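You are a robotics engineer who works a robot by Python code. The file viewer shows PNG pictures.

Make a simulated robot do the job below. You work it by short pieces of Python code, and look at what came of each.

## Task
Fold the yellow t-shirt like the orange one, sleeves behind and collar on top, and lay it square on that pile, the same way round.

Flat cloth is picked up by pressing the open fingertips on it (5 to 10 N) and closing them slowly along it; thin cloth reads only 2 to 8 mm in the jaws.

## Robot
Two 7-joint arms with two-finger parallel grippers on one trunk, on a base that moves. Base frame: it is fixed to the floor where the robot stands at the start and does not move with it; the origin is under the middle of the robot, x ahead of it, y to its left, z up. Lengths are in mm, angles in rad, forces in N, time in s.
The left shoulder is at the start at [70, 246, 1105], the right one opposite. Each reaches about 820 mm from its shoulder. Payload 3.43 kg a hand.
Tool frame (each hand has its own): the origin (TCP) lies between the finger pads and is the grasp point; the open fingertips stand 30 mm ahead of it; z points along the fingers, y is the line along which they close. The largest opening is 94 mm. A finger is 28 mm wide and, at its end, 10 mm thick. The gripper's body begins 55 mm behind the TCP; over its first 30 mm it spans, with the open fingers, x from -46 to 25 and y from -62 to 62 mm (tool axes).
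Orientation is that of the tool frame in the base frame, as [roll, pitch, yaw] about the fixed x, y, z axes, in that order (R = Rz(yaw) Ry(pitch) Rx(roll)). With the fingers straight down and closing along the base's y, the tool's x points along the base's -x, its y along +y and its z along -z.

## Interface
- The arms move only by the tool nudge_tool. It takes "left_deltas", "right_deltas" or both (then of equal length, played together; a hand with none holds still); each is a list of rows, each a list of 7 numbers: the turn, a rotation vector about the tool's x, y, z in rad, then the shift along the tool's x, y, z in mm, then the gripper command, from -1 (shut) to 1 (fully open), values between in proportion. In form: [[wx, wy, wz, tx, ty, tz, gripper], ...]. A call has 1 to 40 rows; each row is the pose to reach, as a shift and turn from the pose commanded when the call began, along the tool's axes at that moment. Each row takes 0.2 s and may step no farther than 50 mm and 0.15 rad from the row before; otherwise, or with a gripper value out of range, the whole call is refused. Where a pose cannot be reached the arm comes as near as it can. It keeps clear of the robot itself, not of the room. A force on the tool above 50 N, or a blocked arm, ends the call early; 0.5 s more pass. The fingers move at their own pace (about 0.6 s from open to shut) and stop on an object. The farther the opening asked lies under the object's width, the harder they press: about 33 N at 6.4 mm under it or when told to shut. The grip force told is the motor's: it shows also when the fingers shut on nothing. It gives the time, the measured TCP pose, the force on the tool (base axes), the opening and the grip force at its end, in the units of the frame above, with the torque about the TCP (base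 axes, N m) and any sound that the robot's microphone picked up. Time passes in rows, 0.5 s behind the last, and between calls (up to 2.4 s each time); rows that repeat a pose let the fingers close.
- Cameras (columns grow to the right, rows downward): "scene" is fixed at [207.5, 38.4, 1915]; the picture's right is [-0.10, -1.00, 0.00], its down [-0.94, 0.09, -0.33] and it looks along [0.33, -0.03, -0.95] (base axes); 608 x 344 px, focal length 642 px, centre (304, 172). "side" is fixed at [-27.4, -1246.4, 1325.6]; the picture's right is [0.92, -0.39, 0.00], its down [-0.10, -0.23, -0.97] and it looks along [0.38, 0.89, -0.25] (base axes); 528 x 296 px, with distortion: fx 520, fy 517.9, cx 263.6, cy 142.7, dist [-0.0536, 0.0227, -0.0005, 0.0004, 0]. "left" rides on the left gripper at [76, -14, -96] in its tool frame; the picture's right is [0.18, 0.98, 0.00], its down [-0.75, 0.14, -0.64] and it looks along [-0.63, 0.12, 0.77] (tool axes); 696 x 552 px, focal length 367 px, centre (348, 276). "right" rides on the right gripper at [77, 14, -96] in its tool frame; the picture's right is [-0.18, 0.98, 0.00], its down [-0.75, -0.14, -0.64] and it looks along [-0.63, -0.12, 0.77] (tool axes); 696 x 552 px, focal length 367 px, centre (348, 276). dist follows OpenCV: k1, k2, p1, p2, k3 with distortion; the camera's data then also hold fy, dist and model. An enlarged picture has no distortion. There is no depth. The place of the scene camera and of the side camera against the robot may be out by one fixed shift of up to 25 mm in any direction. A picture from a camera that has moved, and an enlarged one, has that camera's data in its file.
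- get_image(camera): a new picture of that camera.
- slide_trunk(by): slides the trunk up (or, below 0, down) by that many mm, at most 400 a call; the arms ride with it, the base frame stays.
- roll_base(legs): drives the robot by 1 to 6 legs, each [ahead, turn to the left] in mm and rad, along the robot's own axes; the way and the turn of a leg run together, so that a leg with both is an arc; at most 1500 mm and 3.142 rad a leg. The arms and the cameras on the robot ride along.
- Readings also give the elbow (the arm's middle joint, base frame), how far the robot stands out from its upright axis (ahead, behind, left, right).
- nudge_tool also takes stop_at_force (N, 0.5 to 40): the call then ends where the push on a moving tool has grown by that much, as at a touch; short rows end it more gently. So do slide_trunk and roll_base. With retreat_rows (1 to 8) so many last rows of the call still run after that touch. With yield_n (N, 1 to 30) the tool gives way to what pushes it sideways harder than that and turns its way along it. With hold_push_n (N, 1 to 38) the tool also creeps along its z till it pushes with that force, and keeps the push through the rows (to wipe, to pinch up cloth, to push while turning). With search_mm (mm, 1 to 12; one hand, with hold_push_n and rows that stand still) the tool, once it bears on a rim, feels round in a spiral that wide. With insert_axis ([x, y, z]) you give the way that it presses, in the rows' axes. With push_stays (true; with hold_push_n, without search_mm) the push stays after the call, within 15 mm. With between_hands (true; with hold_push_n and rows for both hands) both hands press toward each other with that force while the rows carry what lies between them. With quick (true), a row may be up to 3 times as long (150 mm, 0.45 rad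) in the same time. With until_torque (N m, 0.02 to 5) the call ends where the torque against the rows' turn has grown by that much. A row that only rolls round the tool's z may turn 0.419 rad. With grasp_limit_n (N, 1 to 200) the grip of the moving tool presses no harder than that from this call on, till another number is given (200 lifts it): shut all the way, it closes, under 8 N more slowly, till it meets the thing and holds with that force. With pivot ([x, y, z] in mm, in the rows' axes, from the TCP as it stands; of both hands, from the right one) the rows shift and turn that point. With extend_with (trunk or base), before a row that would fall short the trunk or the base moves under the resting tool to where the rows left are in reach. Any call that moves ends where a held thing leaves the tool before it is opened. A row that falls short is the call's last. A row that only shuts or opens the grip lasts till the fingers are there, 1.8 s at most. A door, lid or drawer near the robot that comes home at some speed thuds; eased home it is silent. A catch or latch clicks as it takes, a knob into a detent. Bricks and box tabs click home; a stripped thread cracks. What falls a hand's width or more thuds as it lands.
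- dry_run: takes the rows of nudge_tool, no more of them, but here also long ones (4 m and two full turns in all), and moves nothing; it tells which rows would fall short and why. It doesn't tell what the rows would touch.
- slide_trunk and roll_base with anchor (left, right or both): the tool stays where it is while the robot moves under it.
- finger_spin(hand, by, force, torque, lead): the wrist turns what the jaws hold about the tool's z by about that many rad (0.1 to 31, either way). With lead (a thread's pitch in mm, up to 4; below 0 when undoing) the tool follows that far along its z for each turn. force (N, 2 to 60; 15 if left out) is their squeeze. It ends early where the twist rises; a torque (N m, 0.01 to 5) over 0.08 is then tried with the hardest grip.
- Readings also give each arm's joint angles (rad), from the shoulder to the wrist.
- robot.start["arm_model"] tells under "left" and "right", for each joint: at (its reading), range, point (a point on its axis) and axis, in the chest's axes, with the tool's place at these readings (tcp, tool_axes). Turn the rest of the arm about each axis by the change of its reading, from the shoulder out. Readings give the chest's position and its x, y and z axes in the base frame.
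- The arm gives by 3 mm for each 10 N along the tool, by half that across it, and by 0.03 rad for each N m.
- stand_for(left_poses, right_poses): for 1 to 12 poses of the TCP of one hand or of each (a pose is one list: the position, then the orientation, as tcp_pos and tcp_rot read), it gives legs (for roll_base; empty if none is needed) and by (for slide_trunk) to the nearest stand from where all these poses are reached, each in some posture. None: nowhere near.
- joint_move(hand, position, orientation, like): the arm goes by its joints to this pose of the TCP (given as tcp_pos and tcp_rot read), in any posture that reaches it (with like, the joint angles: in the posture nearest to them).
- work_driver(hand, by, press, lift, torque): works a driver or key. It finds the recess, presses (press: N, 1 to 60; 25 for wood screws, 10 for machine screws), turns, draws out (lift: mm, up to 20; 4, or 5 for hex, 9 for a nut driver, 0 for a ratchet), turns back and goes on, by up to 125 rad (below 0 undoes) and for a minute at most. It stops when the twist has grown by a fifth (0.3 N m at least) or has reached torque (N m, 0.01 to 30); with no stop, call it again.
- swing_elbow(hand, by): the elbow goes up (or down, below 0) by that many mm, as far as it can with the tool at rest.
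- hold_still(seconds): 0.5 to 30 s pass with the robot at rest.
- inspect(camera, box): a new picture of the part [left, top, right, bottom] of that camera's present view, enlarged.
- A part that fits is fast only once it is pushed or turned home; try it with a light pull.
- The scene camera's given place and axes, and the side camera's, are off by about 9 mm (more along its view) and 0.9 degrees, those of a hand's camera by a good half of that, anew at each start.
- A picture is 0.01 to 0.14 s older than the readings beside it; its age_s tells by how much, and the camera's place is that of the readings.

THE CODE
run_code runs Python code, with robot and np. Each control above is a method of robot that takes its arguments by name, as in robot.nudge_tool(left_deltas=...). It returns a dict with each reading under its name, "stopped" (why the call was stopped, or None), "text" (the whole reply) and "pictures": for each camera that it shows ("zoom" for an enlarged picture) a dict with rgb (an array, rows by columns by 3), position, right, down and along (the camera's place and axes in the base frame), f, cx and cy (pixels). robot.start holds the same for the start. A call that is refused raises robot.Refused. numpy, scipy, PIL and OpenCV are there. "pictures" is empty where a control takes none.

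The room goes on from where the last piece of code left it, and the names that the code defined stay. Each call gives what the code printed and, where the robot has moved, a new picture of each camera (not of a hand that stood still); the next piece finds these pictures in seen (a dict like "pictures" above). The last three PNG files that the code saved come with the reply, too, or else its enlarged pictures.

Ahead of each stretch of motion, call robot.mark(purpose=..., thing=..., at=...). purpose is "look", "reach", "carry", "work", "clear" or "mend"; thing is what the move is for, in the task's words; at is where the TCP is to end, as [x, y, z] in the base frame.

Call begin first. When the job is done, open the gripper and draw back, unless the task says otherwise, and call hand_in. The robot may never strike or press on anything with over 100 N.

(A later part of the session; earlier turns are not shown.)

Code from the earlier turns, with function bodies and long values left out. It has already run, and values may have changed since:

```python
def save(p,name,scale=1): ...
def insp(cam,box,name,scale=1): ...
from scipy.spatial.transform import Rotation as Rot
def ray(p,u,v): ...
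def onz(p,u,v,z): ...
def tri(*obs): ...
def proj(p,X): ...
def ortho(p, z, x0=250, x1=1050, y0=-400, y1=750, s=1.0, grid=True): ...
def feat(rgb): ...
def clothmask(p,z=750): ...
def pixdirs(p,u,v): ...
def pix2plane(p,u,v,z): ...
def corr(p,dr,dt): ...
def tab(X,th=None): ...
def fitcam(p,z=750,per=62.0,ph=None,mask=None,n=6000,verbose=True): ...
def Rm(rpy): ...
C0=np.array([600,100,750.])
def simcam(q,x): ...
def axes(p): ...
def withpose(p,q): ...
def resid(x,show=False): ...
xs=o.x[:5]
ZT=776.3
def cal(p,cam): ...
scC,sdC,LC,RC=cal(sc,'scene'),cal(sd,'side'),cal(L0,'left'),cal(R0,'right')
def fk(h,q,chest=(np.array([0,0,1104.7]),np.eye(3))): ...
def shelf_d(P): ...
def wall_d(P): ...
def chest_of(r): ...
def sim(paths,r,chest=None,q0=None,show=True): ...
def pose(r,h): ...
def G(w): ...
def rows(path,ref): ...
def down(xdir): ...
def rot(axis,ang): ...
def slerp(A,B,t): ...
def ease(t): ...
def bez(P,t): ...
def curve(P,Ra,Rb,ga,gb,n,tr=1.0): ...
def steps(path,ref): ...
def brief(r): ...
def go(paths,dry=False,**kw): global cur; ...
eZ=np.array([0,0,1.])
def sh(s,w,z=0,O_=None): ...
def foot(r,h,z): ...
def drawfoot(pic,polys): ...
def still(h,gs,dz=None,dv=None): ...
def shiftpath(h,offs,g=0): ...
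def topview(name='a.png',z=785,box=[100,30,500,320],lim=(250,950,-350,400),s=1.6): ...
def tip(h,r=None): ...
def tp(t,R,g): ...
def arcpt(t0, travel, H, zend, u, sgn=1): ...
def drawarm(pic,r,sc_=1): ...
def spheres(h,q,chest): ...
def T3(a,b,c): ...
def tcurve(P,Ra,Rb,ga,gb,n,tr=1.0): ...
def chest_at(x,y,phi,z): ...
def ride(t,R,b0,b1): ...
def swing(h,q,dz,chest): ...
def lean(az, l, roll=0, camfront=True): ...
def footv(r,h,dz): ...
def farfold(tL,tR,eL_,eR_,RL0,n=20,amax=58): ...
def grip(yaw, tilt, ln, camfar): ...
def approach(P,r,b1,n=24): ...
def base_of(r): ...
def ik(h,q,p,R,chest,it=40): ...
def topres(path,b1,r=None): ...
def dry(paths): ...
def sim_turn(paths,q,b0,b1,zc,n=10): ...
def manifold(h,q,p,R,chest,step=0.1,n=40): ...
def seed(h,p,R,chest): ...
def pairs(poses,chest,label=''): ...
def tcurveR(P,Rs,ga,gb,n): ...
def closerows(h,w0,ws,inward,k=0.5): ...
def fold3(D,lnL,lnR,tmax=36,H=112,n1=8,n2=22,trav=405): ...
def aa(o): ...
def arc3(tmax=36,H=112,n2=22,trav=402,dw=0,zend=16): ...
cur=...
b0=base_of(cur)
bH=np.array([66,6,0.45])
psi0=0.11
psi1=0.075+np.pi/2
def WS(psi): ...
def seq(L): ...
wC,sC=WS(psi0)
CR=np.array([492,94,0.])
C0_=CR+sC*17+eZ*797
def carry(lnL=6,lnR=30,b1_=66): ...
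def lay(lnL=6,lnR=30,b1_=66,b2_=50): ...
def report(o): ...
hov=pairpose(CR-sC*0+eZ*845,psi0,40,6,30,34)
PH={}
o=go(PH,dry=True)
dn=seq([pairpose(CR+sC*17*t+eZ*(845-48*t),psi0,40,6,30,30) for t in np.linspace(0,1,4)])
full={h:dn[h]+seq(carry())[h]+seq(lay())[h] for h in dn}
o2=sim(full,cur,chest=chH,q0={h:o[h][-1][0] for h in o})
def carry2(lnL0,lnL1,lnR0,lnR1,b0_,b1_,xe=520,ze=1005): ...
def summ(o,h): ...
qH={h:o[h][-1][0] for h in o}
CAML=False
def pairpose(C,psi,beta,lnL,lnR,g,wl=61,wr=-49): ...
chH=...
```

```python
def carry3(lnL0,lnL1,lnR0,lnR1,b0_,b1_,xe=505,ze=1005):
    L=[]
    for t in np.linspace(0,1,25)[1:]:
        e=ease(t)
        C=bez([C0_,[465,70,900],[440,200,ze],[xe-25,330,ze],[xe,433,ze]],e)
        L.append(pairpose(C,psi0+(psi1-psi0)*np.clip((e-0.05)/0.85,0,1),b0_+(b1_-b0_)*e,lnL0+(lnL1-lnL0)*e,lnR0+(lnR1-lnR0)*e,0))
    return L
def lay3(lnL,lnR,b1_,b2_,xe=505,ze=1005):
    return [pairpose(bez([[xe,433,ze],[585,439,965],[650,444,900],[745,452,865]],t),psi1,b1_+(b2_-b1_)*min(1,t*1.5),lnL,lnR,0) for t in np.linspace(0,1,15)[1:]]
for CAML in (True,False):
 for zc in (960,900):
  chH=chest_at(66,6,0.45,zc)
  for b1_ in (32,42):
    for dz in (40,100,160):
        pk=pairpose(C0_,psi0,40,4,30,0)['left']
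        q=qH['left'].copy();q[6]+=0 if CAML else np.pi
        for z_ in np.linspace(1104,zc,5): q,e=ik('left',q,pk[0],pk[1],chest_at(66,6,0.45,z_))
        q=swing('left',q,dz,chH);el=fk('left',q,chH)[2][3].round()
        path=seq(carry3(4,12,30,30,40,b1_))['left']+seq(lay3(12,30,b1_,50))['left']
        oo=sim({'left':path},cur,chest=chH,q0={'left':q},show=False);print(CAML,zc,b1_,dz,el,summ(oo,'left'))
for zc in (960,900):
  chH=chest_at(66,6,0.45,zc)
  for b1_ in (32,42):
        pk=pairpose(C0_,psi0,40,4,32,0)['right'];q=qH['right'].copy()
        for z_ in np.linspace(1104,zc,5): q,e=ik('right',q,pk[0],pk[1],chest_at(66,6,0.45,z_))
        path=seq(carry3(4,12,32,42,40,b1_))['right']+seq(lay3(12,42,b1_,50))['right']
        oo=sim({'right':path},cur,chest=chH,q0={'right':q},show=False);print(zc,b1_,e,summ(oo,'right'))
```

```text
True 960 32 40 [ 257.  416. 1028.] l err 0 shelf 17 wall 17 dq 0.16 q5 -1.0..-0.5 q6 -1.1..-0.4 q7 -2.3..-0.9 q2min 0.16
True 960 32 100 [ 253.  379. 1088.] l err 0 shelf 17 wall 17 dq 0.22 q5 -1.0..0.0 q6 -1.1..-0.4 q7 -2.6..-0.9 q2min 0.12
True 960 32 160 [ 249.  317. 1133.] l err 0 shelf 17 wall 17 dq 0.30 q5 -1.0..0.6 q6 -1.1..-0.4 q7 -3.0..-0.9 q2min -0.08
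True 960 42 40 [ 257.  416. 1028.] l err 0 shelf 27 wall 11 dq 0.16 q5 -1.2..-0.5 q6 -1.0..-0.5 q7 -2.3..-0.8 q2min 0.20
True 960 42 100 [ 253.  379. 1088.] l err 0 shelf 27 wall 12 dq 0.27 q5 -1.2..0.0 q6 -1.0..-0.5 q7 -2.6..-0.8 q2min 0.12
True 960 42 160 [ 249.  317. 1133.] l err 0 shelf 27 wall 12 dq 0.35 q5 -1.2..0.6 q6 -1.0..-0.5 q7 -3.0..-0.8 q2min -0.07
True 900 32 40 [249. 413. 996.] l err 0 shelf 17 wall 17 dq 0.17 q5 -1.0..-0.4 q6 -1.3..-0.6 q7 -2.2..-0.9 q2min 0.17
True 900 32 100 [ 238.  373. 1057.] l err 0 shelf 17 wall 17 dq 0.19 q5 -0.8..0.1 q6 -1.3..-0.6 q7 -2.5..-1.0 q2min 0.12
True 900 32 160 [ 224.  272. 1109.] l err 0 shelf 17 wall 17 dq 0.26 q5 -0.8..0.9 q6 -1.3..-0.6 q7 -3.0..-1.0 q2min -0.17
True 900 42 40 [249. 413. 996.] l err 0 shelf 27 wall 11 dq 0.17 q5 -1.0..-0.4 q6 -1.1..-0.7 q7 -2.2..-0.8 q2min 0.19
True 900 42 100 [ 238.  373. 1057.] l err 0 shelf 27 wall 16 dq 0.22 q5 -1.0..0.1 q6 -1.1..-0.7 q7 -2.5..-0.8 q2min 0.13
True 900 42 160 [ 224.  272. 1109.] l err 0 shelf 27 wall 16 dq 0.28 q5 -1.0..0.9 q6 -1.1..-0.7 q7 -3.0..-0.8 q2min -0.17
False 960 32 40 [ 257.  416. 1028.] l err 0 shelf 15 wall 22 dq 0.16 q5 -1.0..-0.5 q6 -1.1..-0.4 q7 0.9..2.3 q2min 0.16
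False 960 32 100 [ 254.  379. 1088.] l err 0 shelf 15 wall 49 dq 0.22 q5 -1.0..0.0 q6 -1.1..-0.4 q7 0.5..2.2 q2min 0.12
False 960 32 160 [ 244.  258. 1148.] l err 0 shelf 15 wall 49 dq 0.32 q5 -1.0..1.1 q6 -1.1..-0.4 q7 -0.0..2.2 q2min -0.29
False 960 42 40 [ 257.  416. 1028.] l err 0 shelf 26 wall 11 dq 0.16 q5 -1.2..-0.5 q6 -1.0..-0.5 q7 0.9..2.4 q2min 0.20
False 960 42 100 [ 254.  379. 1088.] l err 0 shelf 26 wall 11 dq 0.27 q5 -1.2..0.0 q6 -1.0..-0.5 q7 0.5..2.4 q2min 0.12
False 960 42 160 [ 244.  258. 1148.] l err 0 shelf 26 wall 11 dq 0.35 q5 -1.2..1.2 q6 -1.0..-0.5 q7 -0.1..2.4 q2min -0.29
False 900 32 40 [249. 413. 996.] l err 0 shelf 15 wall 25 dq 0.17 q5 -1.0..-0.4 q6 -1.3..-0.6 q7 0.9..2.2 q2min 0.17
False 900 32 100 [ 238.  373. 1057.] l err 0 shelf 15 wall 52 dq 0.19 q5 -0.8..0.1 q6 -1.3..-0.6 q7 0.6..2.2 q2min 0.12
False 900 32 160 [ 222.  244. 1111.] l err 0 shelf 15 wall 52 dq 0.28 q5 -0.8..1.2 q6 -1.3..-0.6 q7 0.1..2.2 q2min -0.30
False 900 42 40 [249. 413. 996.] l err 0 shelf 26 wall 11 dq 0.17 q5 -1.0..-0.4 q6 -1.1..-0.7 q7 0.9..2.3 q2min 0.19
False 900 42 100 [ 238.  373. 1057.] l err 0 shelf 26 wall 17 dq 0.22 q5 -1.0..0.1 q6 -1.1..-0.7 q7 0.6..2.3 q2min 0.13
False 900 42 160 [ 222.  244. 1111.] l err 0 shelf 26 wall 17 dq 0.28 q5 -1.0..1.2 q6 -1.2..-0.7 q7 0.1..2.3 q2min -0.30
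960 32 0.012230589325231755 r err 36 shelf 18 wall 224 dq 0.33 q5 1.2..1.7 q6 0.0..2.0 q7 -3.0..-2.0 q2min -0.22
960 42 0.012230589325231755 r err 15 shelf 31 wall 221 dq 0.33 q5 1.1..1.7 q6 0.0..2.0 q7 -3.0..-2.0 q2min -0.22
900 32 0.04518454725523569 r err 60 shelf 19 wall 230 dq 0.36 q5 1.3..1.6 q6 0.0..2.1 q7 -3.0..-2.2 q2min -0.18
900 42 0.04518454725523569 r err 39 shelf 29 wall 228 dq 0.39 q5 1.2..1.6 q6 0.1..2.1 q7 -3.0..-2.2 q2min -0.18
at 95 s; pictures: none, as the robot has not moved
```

```python
CAML=True;CAMR=False
def pairpose(C,psi,beta,lnL,lnR,g,wl=59,wr=-47):
    w,s=WS(psi)
    return {'left':tp(C+w*wl,grip(psi,-beta,lnL,CAML),g),'right':tp(C+w*wr+eZ*6,grip(psi,-beta,lnR,CAMR),g)}
for CAMR in (False,True):
 for zc in (1040,1000,960):
  chH=chest_at(66,6,0.45,zc)
  for lnR1 in (40,48):
        pk=pairpose(C0_,psi0,40,4,34,0)['right'];q=qH['right'].copy();q[6]+=np.pi if CAMR else 0
        for z_ in np.linspace(1104,zc,5): q,e=ik('right',q,pk[0],pk[1],chest_at(66,6,0.45,z_))
        path=seq(carry3(4,12,34,lnR1,40,38))['right']+seq(lay3(12,lnR1,38,50))['right']
        oo=sim({'right':path},cur,chest=chH,q0={'right':q},show=False);print(CAMR,zc,lnR1,summ(oo,'right'),[i for i,l in enumerate(oo['right']) if l[1]>1])
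for zc in (1040,1000):
  chH=chest_at(66,6,0.45,zc)
  for dz in (60,110):
        pk=pairpose(C0_,psi0,40,4,30,0)['left'];q=qH['left'].copy()
        for z_ in np.linspace(1104,zc,5): q,e=ik('left',q,pk[0],pk[1],chest_at(66,6,0.45,z_))
        q=swing('left',q,dz,chH);el=fk('left',q,chH)[2][3].round()
        path=seq(carry3(4,14,30,30,40,38))['left']+seq(lay3(14,30,38,50))['left']
        oo=sim({'left':path},cur,chest=chH,q0={'left':q},show=False);print(zc,dz,el,summ(oo,'left'),'elbow wall',round(min((wall_d(l[4][:15,:3])-l[4][:15,3]).min() for l in oo['left'])))
print([onz(LC,u,v,ZT).round() for u,v in ((696,201),(640,283),(586,360))])
```

```text
False 1040 40 r err 2 shelf 25 wall 214 dq 0.45 q5 0.8..1.6 q6 0.1..1.9 q7 -3.0..-1.8 q2min -0.24 [37]
False 1040 48 r err 0 shelf 27 wall 220 dq 0.30 q5 0.6..1.2 q6 0.0..1.9 q7 -3.0..-1.8 q2min -0.15 []
False 1000 40 r err 10 shelf 25 wall 215 dq 0.28 q5 1.0..1.7 q6 0.1..2.0 q7 -3.0..-1.9 q2min -0.22 [20, 21, 22, 23, 24, 25, 26, 36, 37]
False 1000 48 r err 0 shelf 27 wall 220 dq 0.37 q5 0.8..1.4 q6 -0.1..2.0 q7 -3.0..-1.9 q2min -0.20 []
False 960 40 r err 27 shelf 24 wall 220 dq 0.35 q5 1.1..1.7 q6 0.1..2.0 q7 -3.0..-2.0 q2min -0.24 [18, 19, 20, 21, 22, 23, 24, 25, 26, 27, 28, 29, 30, 31, 34, 35, 36, 37]
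False 960 48 r err 12 shelf 29 wall 221 dq 0.41 q5 1.0..1.7 q6 -0.2..2.0 q7 -3.0..-2.0 q2min -0.26 [20, 21, 22, 23, 24, 25, 26, 27]
True 1040 40 r err 0 shelf 27 wall 198 dq 0.18 q5 0.8..1.2 q6 0.4..1.9 q7 -0.2..1.4 q2min -0.14 []
True 1040 48 r err 0 shelf 30 wall 219 dq 0.31 q5 0.6..1.2 q6 0.0..1.9 q7 0.2..1.4 q2min -0.15 []
True 1000 40 r err 0 shelf 27 wall 198 dq 0.15 q5 0.9..1.2 q6 0.5..2.0 q7 -0.4..1.3 q2min -0.09 []
True 1000 48 r err 0 shelf 30 wall 219 dq 0.31 q5 0.8..1.5 q6 0.2..2.0 q7 -0.5..1.3 q2min -0.09 []
True 960 40 r err 0 shelf 27 wall 198 dq 0.14 q5 1.0..1.3 q6 0.6..2.0 q7 -0.5..1.2 q2min -0.04 []
True 960 48 r err 0 shelf 30 wall 219 dq 0.22 q5 0.9..1.4 q6 0.4..2.0 q7 -0.7..1.2 q2min -0.04 []
1040 60 [ 268.  405. 1088.] l err 0 shelf 23 wall 23 dq 0.23 q5 -1.3..-0.4 q6 -0.8..-0.1 q7 -2.5..-0.5 q2min 0.00 elbow wall 54
1040 110 [ 273.  368. 1138.] l err 0 shelf 23 wall 23 dq 0.44 q5 -1.3..0.2 q6 -0.7..-0.1 q7 -2.8..-0.5 q2min 0.00 elbow wall 54
1000 60 [ 262.  407. 1069.] l err 0 shelf 23 wall 23 dq 0.20 q5 -1.3..-0.4 q6 -0.9..-0.3 q7 -2.4..-0.6 q2min 0.14 elbow wall 35
1000 110 [ 263.  371. 1118.] l err 0 shelf 23 wall 23 dq 0.35 q5 -1.3..0.2 q6 -0.9..-0.3 q7 -2.8..-0.6 q2min 0.08 elbow wall 35
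[array([570., 599., 776.]), array([693., 622., 776.]), array([861., 652., 776.])]
at 95 s; pictures: none, as the robot has not moved
```

```python
CAML=True;CAMR=True;LNL,LNR=8,38;ZC=960
def pairpose(C,psi,beta,lnL,lnR,g,wl=62,wr=-60):
    w,s=WS(psi)
    return {'left':tp(C+w*wl,grip(psi,-beta,lnL,CAML),g),'right':tp(C+w*wr+eZ*5,grip(psi,-beta,lnR,CAMR),g)}
C0_=CR+sC*19+eZ*793
def carry3(lnL0,lnL1,lnR0,lnR1,b0_,b1_,xe=505,ze=1005):
    L=[]
    for t in np.linspace(0,1,25)[1:]:
        e=ease(t)
        C=bez([C0_,[465,65,900],[440,190,ze],[xe-25,320,ze],[xe,420,ze]],e)
        L.append(pairpose(C,psi0+(psi1-psi0)*np.clip((e-0.05)/0.85,0,1),b0_+(b1_-b0_)*e,lnL0+(lnL1-lnL0)*e,lnR0+(lnR1-lnR0)*e,0))
    return L
def lay3(lnL,lnR,b1_,b2_,xe=505,ze=1005):
    return [pairpose(bez([[xe,420,ze],[575,441,965],[650,444,900],[745,452,865]],t),psi1,b1_+(b2_-b1_)*min(1,t*1.5),lnL,lnR,0) for t in np.linspace(0,1,15)[1:]]
b0=base_of(cur);zc0=cur['chest position'][2]
hov=pairpose(CR-sC*8+eZ*848,psi0,45,LNL,LNR,34)
PH={};n=30
for h in hov:
    p,R,g=hov[h];t1,R1=ride(p+30*R[:,2],R,bH,b0);t0=tip(h);Ra=pose(cur,h)[1]
    if h=='left': PH[h]=tcurve([t0,t1],Ra,R1,30,34,n)
    else:
        R1o=R1@rot([0,0,1],np.pi)
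        PH[h]=[tp(t0+(t1-t0)*ease(i/n),slerp(Ra,R1o,i/n)@rot([0,0,1],np.pi*i/n),34) for i in range(1,n+1)]
print([steps(PH[h],pose(cur,h)) for h in PH])
q0={}
for h in PH:
    q=np.array(cur[h+'_joint angles'])
    for z_ in np.linspace(zc0,ZC,8): q,e=ik(h,q,*pose(cur,h),chest_at(*b0,z_))
    q0[h]=q;print(h,e,q.round(2),fk(h,q,chest_at(*b0,ZC))[2][3].round())
o=sim(PH,cur,chest=chest_at(*b0,ZC),q0=q0)
qq={h:o[h][-1][0] for h in o};qq['left']=swing('left',qq['left'],70,chest_at(*b0,ZC))
chH=chest_at(*bH,ZC)
for k in np.linspace(0,1,4):
    ch=chest_at(*(b0+(bH-b0)*k),ZC);print([(round((shelf_d(S[:,:3])-S[:,3]).min()),round((wall_d(S[:,:3])-S[:,3]).min())) for S in [spheres(h,qq[h],ch) for h in qq]],end=' ')
print()
dn=seq([pairpose(CR+sC*(-8+27*t)+eZ*(848-55*t),psi0,45,LNL,LNR,30) for t in np.linspace(0,1,3)])
full={h:dn[h]+seq(carry3(LNL,10,LNR,40,45,38))[h]+seq(lay3(10,40,38,50))[h] for h in dn}
o2=sim(full,cur,chest=chH,q0=qq);report(o2)
up=lambda path:[(p+eZ*(zc0-ZC),R,g) for p,R,g in path]
dry({h:up(PH[h][4::5]+topres(full[h][:3]+full[h][4::2],bH)) for h in PH})
```

```text
[(5.5, 0.056), (4.9, 0.109)]
left 0.009633507735294868 [ 2.11 -0.2   0.92  0.94 -0.39 -2.01 -1.31] [ 352.   74. 1087.]
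right 0.00404369348696512 [ 2.27  0.76  1.06  2.22  1.23  0.79 -1.95] [ 129. -479. 1095.]
left maxerr 0.2 shelf 100 (row 0) wall 264 q [ 1.73  0.4   1.5   1.57 -0.64 -1.06 -2.15] elbow [ 422.  226. 1002.]
right maxerr 0.0 shelf 237 (row 4) wall 500 q [ 2.45 -0.1   1.12  1.99  1.16  2.24  0.94] elbow [ 202. -254. 1171.]
arm-arm 25 (row 7)
[(123, 267), (269, 500)] [(92, 199), (233, 431)] [(82, 117), (217, 363)] [(88, 55), (173, 302)] 
left maxerr 0.2 shelf 26 (row 30) wall 16 q [ 1.98  0.21  0.73  0.84 -0.96 -0.59 -1.12] elbow [ 249.  414. 1053.]
right maxerr 0.2 shelf 32 (row 29) wall 217 q [ 1.75  0.12  1.29  0.95  1.09  0.6  -0.5 ] elbow [ 498.  -66. 1004.]
arm-arm 40 (row 0)
   left err [] 
     shelf [88, 111, 136, 128, 119, 114, 111, 110, 112, 116, 112, 106, 104, 105, 106, 103, 101, 98, 95, 91, 87, 82, 78, 73, 67, 62, 59, 47, 37, 29, 26, 27, 33, 43, 51, 48, 45, 44, 47, 53, 57] 
     wall [55, 63, 72, 71, 70, 65, 61, 58, 55, 54, 54, 55, 57, 61, 65, 65, 50, 38, 33, 29, 28, 29, 33, 33, 28, 24, 22, 21, 19, 18, 17, 16, 16, 16, 16, 17, 18, 19, 20, 21, 22] 
     q56 [(-0.3, -0.9), (-0.3, -0.7), (-0.3, -0.7), (-0.3, -0.6), (-0.3, -0.6), (-0.3, -0.6), (-0.7, -0.8), (-0.8, -1.0), (-0.8, -1.0), (-0.8, -1.0), (-0.9, -0.8), (-1.0, -0.6), (-1.1, -0.5), (-1.0, -0.5)]
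   right err [] 
     shelf [173, 158, 145, 148, 153, 159, 167, 175, 183, 190, 195, 197, 196, 193, 186, 177, 166, 155, 143, 129, 111, 93, 77, 66, 60, 56, 52, 42, 35, 32, 33, 38, 47, 51, 50, 53, 56, 61, 67, 76, 84] 
     wall  
     q56 [(1.2, 2.2), (1.1, 2.2), (1.1, 2.2), (1.1, 2.1), (1.1, 2.0), (1.0, 1.8), (1.0, 1.5), (1.0, 1.3), (1.1, 1.2), (1.1, 1.1), (1.0, 1.0), (0.9, 0.9), (0.9, 0.8), (1.0, 0.6)]
   aa [40, 42, 44, 43, 43, 45, 47, 47, 47, 47, 47, 46, 46, 46, 46, 46, 46, 46, 46, 46, 45, 45, 45, 45, 45, 45, 45, 45, 45, 45, 45, 45, 45, 45, 45, 45, 45, 45, 45, 45, 45]
every row is in reach
at 95 s; pictures: scene, side
```

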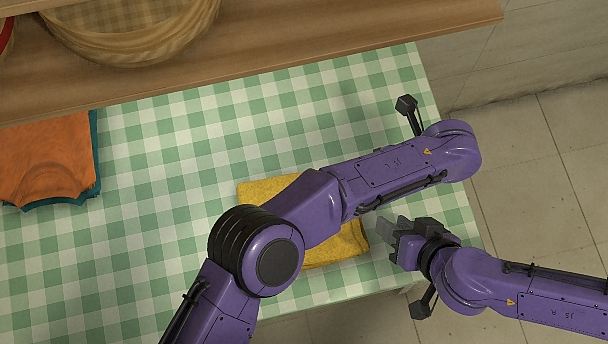

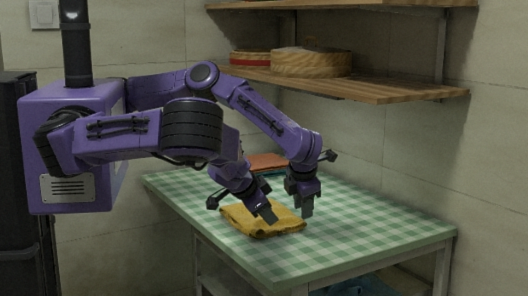

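```python
robot.mark(purpose='reach',thing='yellow t-shirt (folded, at its crease)',at=list(map(float,pairpose(C0_,psi0,45,LNL,LNR,0)['left'][0])))
cur=robot.slide_trunk(by=ZC-cur['chest position'][2],anchor='both');brief(cur);print(cur['chest position'])
b0=base_of(cur)
hov=pairpose(CR-sC*8+eZ*858,psi0,45,LNL,LNR,34)
PH={};n=25
for h in hov:
    p,R,g=hov[h];t1,R1=ride(p+30*R[:,2],R,bH,b0);t0=tip(h);Ra=pose(cur,h)[1]
    if h=='left': PH[h]=tcurve([t0,t1],Ra,R1,30,34,n)
    else:
        R1o=R1@rot([0,0,1],np.pi)
        PH[h]=[tp(t0+(t1-t0)*ease(i/n),slerp(Ra,R1o,i/n)@rot([0,0,1],np.pi*i/n),34) for i in range(1,n+1)]
o=go(PH,dry=True)
if cur['stopped'] is None and 'every row' in robot.dry_run(**{h+'_deltas':rows(PH[h],pose(cur,h)) for h in PH})['text']:
    go(PH)
    cur=robot.swing_elbow(hand='left',by=1080-cur['left_elbow'][2]);brief(cur)
    for k in np.linspace(0,1,4):
        ch=chest_at(*(b0+(bH-b0)*k),cur['chest position'][2]);print([(round((shelf_d(S[:,:3])-S[:,3]).min()),round((wall_d(S[:,:3])-S[:,3]).min())) for S in [spheres(h,cur[h+'_joint angles'],ch) for h in PH]],end=' ')
print(cur['stands out'],cur['robot x, y, heading'])
```

```text
stopped: None t 97.5
left tip [ 558.9 -137.1  849.6] F [-0.2, 0.1, 1.7] w 30.0 gf 0.1 elbow [351.9, 75.0, 1086.0] q [2.101, -0.201, 0.934, 0.932, -0.396, -2.026, -1.307]
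   shelf 100 wall 306
right tip [ 461.2 -149.3  856.4] F [2.3, -0.3, -1.1] w 29.4 gf 0.0 elbow [130.0, -481.0, 1093.0] q [2.264, 0.771, 1.068, 2.218, 1.222, 0.806, -1.955]
   shelf 245 wall 686
[0.2, -0.2, 959.6]
[(6.6, 0.067), (5.9, 0.131)]
left maxerr 0.2 shelf 99 (row 0) wall 264 q [ 1.73  0.39  1.52  1.56 -0.64 -1.09 -2.13] elbow [ 421.  226. 1004.]
right maxerr 0.0 shelf 236 (row 4) wall 500 q [ 2.47 -0.09  1.13  1.99  1.16  2.26  0.91] elbow [ 198. -256. 1176.]
arm-arm 24 (row 6)
every row is in reach
stopped: None t 103.0
left tip [ 432.8 -244.1  857.7] F [0.7, 0.9, -1.3] w 33.0 gf 0.0 elbow [420.0, 226.0, 1007.0] q [1.751, 0.389, 1.501, 1.555, -0.616, -1.086, -2.147]
   shelf 117 wall 264
right tip [ 332.9 -173.4  862.2] F [-0.8, 2.2, -0.1] w 34.5 gf 0.1 elbow [200.0, -256.0, 1173.0] q [2.459, -0.089, 1.131, 1.988, 1.143, 2.279, 0.904]
   shelf 265 wall 498
stopped: None t 104.3
left tip [ 432.9 -243.8  857.3] F [0.6, 0.0, -1.4] w 33.0 gf 0.0 elbow [401.0, 215.0, 1074.0] q [2.026, 0.326, 1.161, 1.555, -0.239, -0.902, -2.442]
   shelf 117 wall 266
right tip [ 333.1 -173.4  862.2] F [-0.5, 2.2, -0.1] w 34.5 gf 0.0 elbow [200.0, -256.0, 1173.0] q [2.459, -0.089, 1.129, 1.988, 1.143, 2.279, 0.904]
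   shelf 265 wall 499
[(118, 267), (265, 500)] [(84, 200), (229, 430)] [(74, 118), (212, 363)] [(80, 57), (174, 302)] [600.0, 270.0, 390.0, 310.0] [0.0, 0.3, -0.273]
at 104 s; pictures: scene, right, left, side
```

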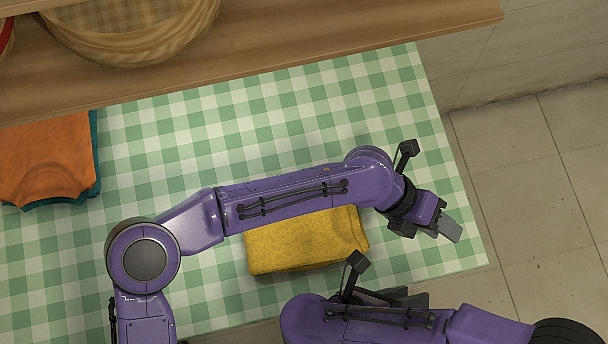

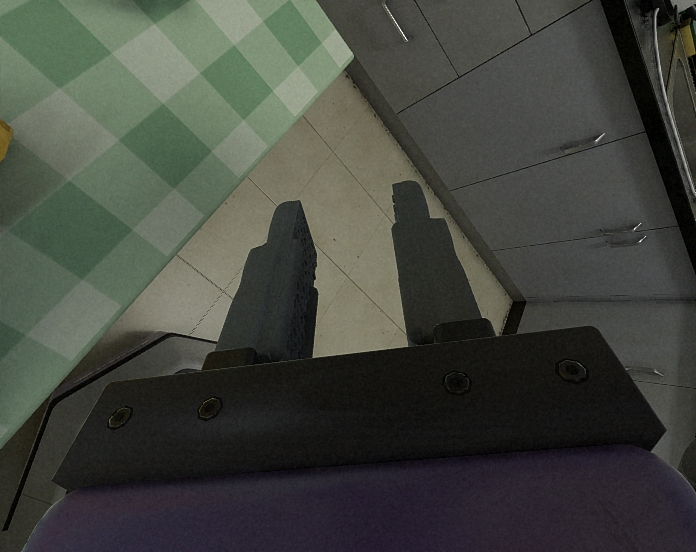

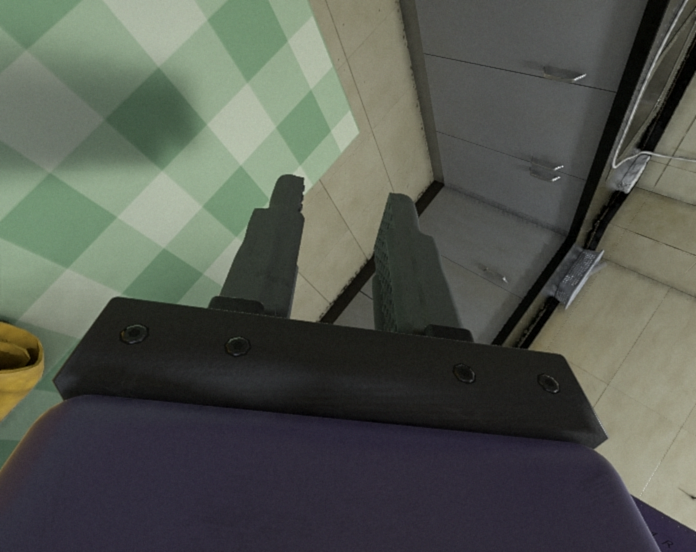

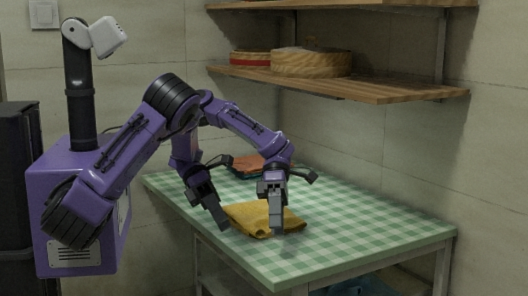

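```python
cur=robot.roll_base(legs=[[67,0.723]]);brief(cur);print(cur['robot x, y, heading'],cur['text'][:300])
qL=cal(robot.inspect(camera='left',box=[150,0,550,320])['pictures']['zoom'],'left');save(qL,'a.png',1.4)
qR=cal(robot.inspect(camera='right',box=[150,60,550,380])['pictures']['zoom'],'right');save(qR,'b.png',1.4)
qS=cal(insp('side',[200,170,320,245],'c.png',2),'side')
```

```text
stopped: None t 106.7
left tip [551.2 112.4 857.2] F [-0.4, 0.6, -1.0] w 33.0 gf 0.1 elbow [221.0, 433.0, 1073.0] q [2.026, 0.325, 1.162, 1.553, -0.239, -0.906, -2.442]
   shelf 81 wall 55
right tip [429.2  98.2 862.3] F [-2.5, 1.3, -0.8] w 34.5 gf 0.1 elbow [385.0, -52.0, 1173.0] q [2.459, -0.089, 1.131, 1.988, 1.143, 2.279, 0.904]
   shelf 173 wall 299
[62.1, 5.8, 0.457] clock: 106.7
left_tcp_pos: [544.7, 132.8, 878.3]
left_tcp_rot: [2.354, -0.096, 0.213]
left_contact_force: [-0.4, 0.6, -1.0]
left_moment: [-0.12, -0.07, -0.01]
left_grip_width: 33.0
left_grasp_force: 0.1
left_joint angles: [2.026, 0.325, 1.162, 1.553, -0.239, -0.906, -2.442]
left_elbow: [221.0, 433.0
at 107 s; pictures: scene, right, left, side, a.png, b.png, c.png
```

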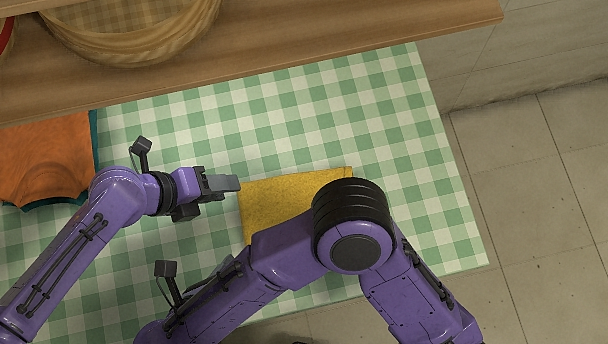

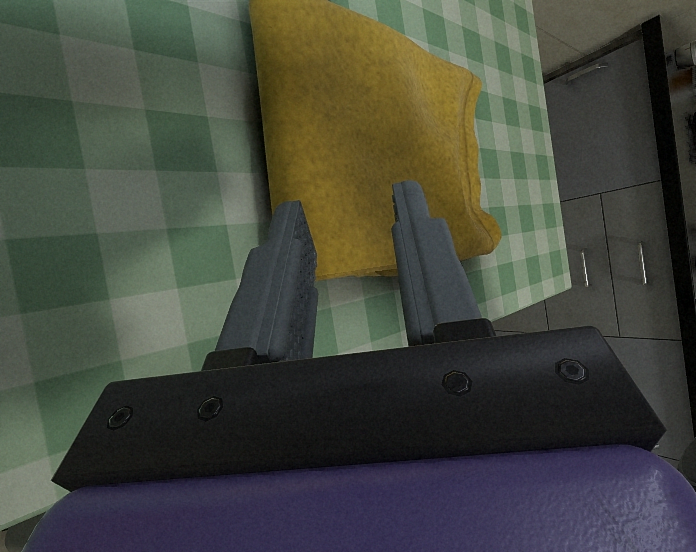

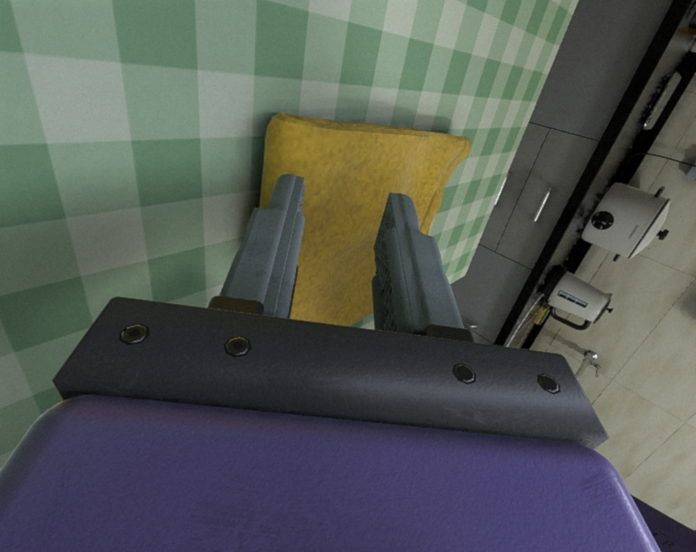

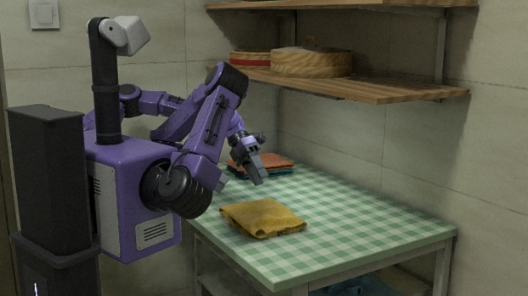

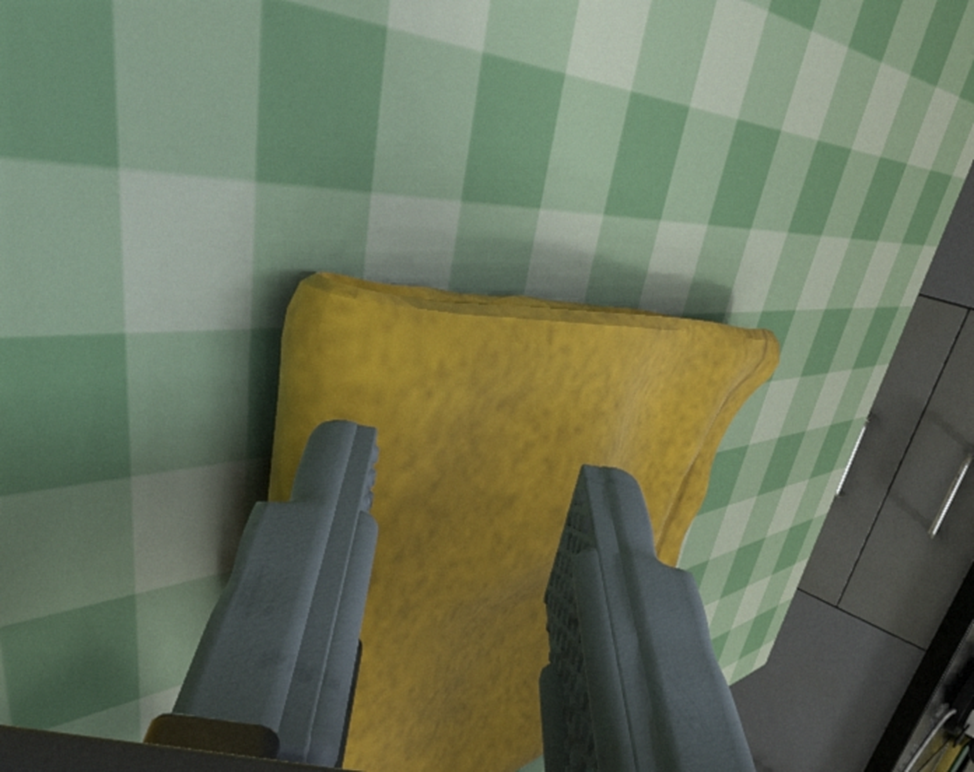

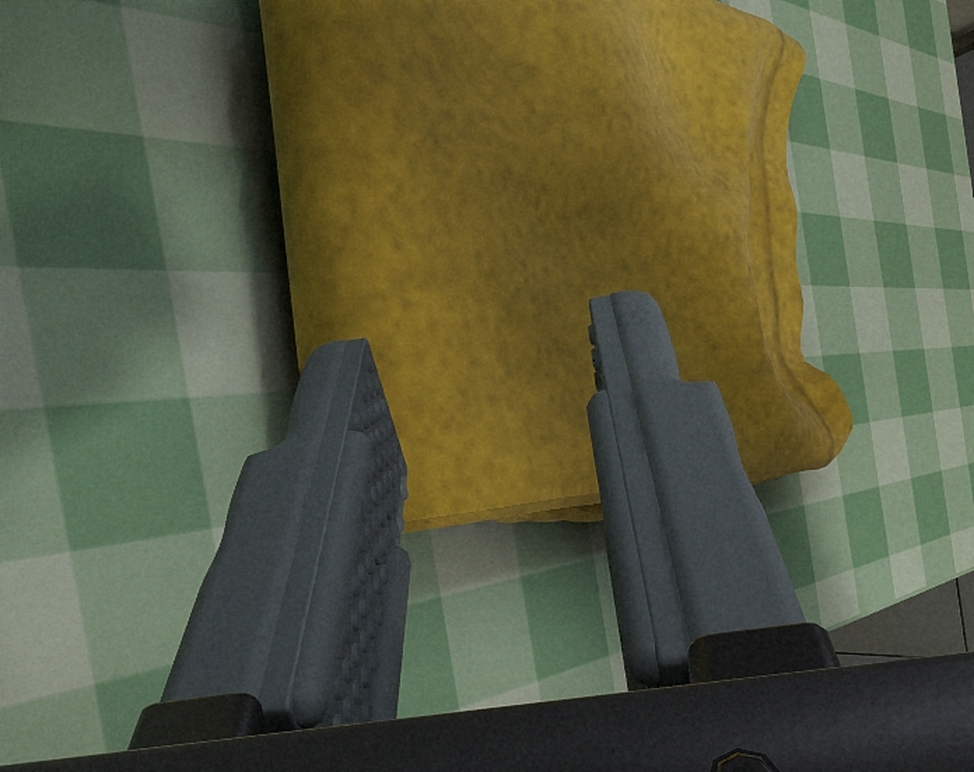

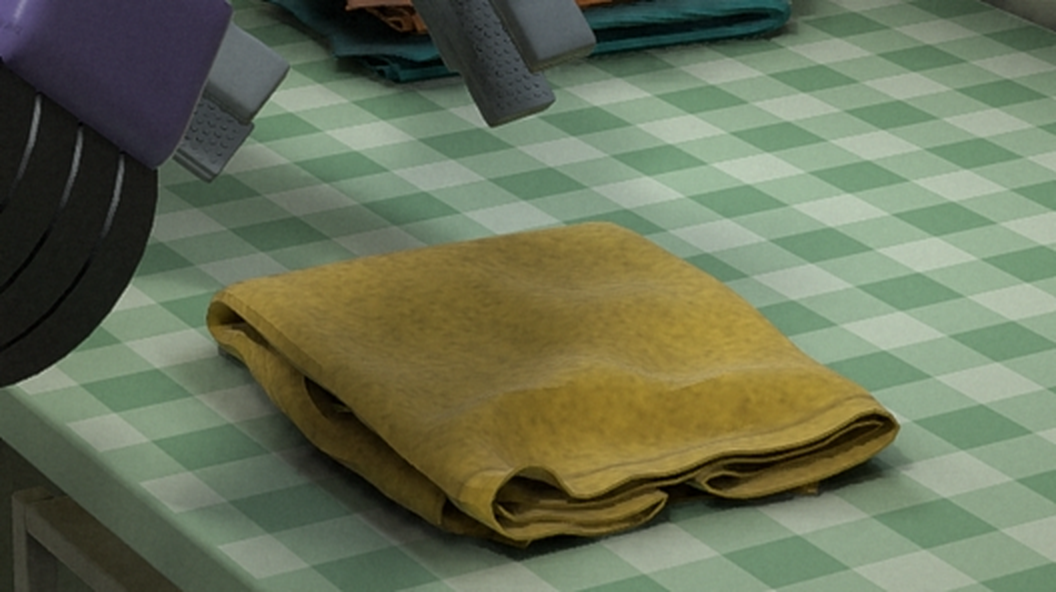

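```python
def patoff(p,z=ZT):
    # offset of the cloth pattern seen by p against the calibrated one (a, b in mm)
    m,P=clothmask(p,z);f=feat(p['rgb']);X=P[m];F=f[m]-f[m].mean()
    R=Rot.from_rotvec([0,0,xs[3]]).as_matrix();X0=((X-C0-xs[:3])@R)/(1+xs[4])+C0
    A=tab(X0);return [round(float(np.angle(np.mean(F*np.exp(2j*np.pi*A[:,i]/62)))*60/2/np.pi),1) for i in (0,1)]
print('scene',patoff(cal(seen['scene'],'scene')),'left',patoff(cal(seen['left'],'left')),'right',patoff(cal(seen['right'],'right')))
def prof(p,pts,w0):
    out=[]
    for u,v in pts:
        o,d=ray(p,u,v);out.append([( round(float((o+d*(z-o[2])/d[2]-CR)@wC)), round(float((o+d*(z-o[2])/d[2]-CR)@sC),1)) for z in (785,792,799)])
    return out
print('left',prof(qL,[(287/1.4,310/1.4),(280/1.4,370/1.4),(271/1.4,490/1.4),(318/1.4,273/1.4)],0))
print('right',prof(qR,[(262/1.4,10/1.4),(278/1.4,180/1.4),(299/1.4,365/1.4),(410/1.4,531/1.4)],0))
qT=cal(robot.inspect(camera='scene',box=[220,160,380,280])['pictures']['zoom'],'scene')
m=(qT['rgb'][...,0].astype(int)-qT['rgb'][...,2]>70)&(qT['rgb'][...,0]>qT['rgb'][...,1])
pts=[(np.nonzero(m[v])[0].min(),v) for v in (110,150,190,230) if m[v].any()];print('scene',prof(qT,pts,0))
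save(ortho(qT,800,380,640,-150,150,s=3),'a.png')
```

```text
scene [0.4, 0.5] left [-4.7, -3.4] right [-0.6, -3.2]
left [[(76, 0.6), (78, -4.6), (80, -9.7)], [(63, -0.1), (65, -5.3), (68, -10.4)], [(35, -0.3), (38, -5.4), (42, -10.5)], [(84, 7.9), (85, 2.5), (87, -3.0)]]
right [[(44, -0.2), (39, -4.1), (35, -7.9)], [(3, -2.7), (0, -6.5), (-3, -10.2)], [(-41, -4.5), (-43, -8.2), (-44, -11.9)], [(-85, 19.9), (-85, 15.3), (-84, 10.7)]]
scene [[(63, -4.7), (61, -4.4), (59, -4.1)], [(36, -4.4), (34, -4.2), (32, -3.9)], [(10, -6.0), (8, -5.7), (6, -5.4)], [(-16, -7.0), (-18, -6.7), (-19, -6.4)]]
at 107 s; pictures: a.png
```

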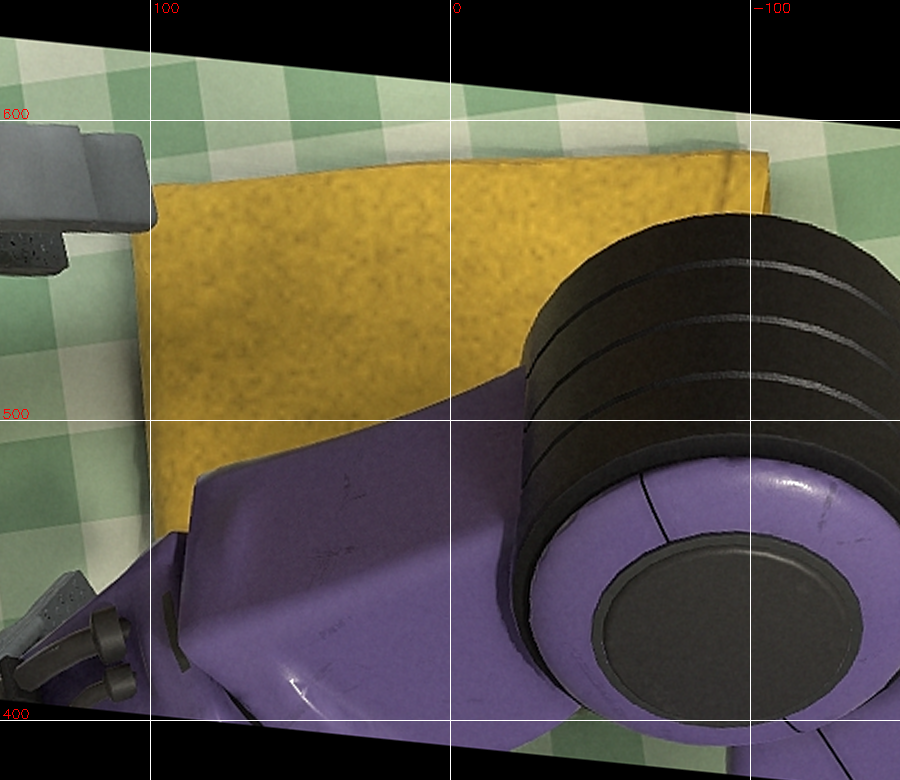

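```python
psiG=0.07
RGL=grip(psiG,-45,LNL,True);RGR=grip(psiG,-45,LNR,True)
def cpt(w,s,z): return CR+wC*w+sC*s+eZ*z
tl,tr_=tip('left'),tip('right')
n=9
PG={'left':tcurve([tl,cpt(62,2,812),cpt(62,2,796),cpt(62,16,797.5)],pose(cur,'left')[1],RGL,34,35,n,0.6),
    'right':tcurve([tr_,cpt(-60,-10,817),cpt(-60,-10,800.5),cpt(-60,4,802)],pose(cur,'right')[1],RGR,34,35,n,0.6)}
o=go(PG,dry=True)
go(PG)
insp('left',[200,80,500,320],'a.png',1.3);insp('right',[200,80,500,320],'b.png',1.3);insp('side',[200,170,320,245],'c.png',2);
```

```text
[(12.2, 0.01), (11.8, 0.01)]
left maxerr 0.2 shelf 88 (row 0) wall 56 q [ 1.9   0.24  1.14  1.51 -0.3  -0.81 -2.53] elbow [ 247.  418. 1042.]
right maxerr 0.2 shelf 144 (row 8) wall 297 q [ 2.3  -0.11  1.06  2.02  1.09  2.23  1.09] elbow [ 411.  -33. 1138.]
arm-arm 37 (row 5)
every row is in reach
stopped: None t 109.1
left tip [554.3  89.  799.9] F [-0.8, 7.4, 4.4] w 33.0 gf 0.1 elbow [246.0, 419.0, 1045.0] q [1.915, 0.241, 1.141, 1.511, -0.297, -0.826, -2.522]
   shelf 126 wall 70
right tip [431.7  89.3 804.9] F [-1.1, 11.2, 9.7] w 34.5 gf 0.0 elbow [411.0, -33.0, 1139.0] q [2.3, -0.11, 1.068, 2.014, 1.086, 2.227, 1.096]
   shelf 146 wall 306
at 109 s; pictures: scene, right, left, side, a.png, b.png, c.png
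```

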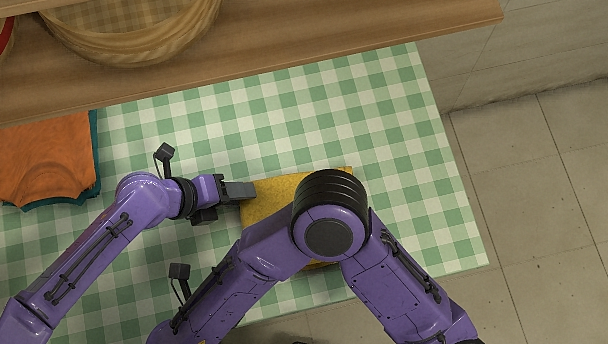

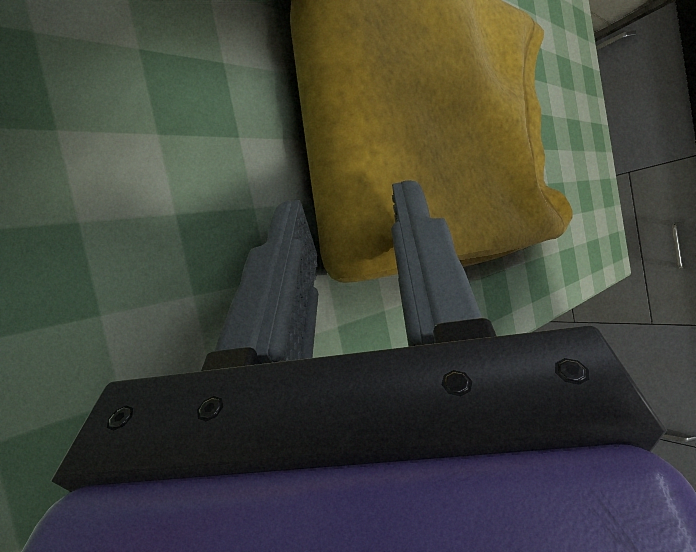

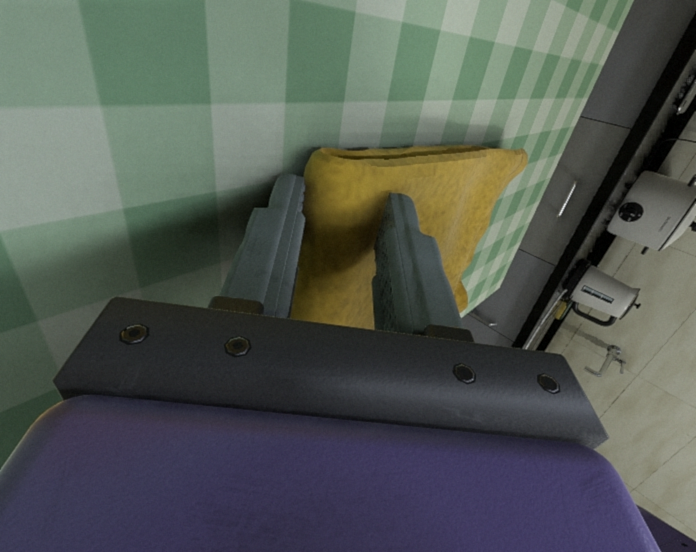

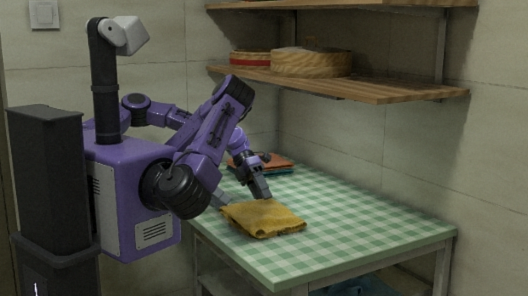

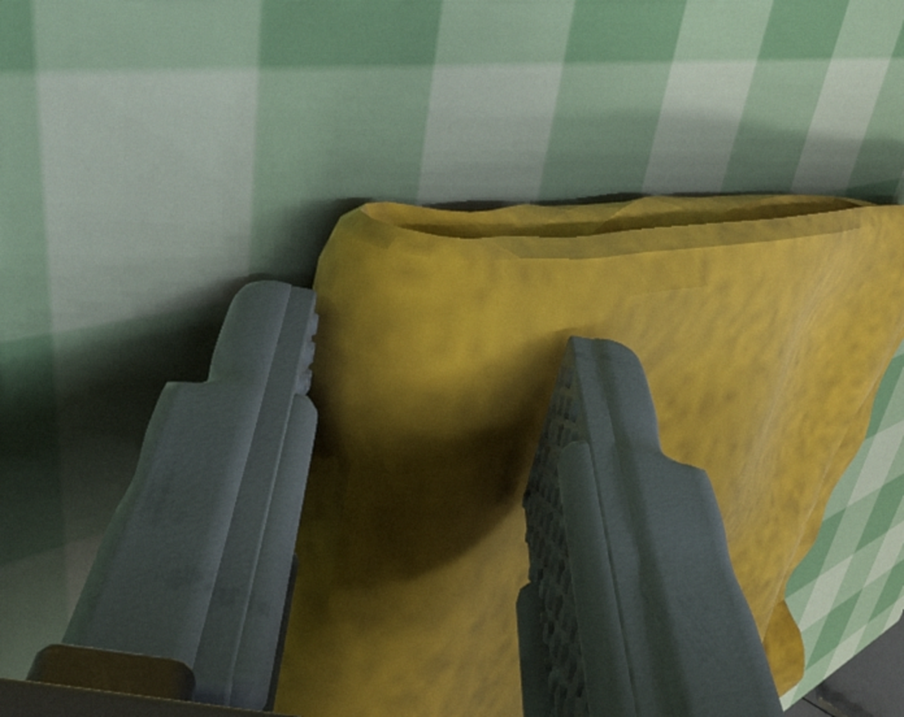

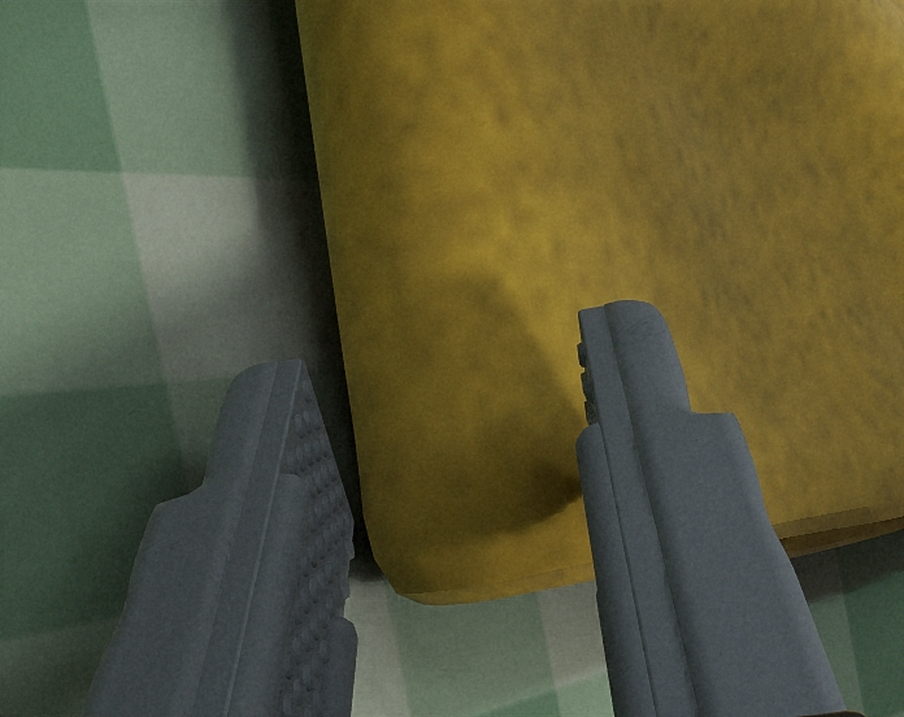

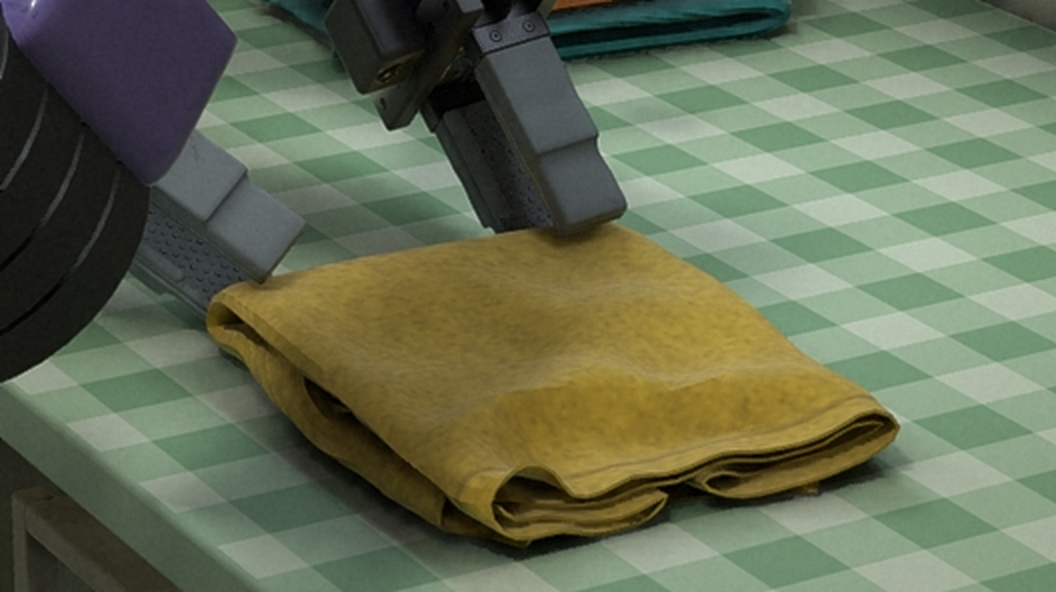

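```python
from PIL import Image
ims={}
for c in ['left','right','scene','side']:
    ims[c]=robot.get_image(camera=c)['pictures'][c]
W=Image.new('RGB',(1392,552+344))
W.paste(Image.fromarray(ims['left']['rgb']),(0,0));W.paste(Image.fromarray(ims['right']['rgb']),(696,0))
W.paste(Image.fromarray(ims['scene']['rgb']),(0,552));W.paste(Image.fromarray(ims['side']['rgb']),(696,552))
W.save('all.png')
z=insp('side',[230,130,400,225],'sz.png')
p=topview('tv.png',z=795,box=[0,40,420,344],lim=(300,900,-200,600),s=1.4)
```

```text
at 109 s; pictures: all.png, sz.png, tv.png
```

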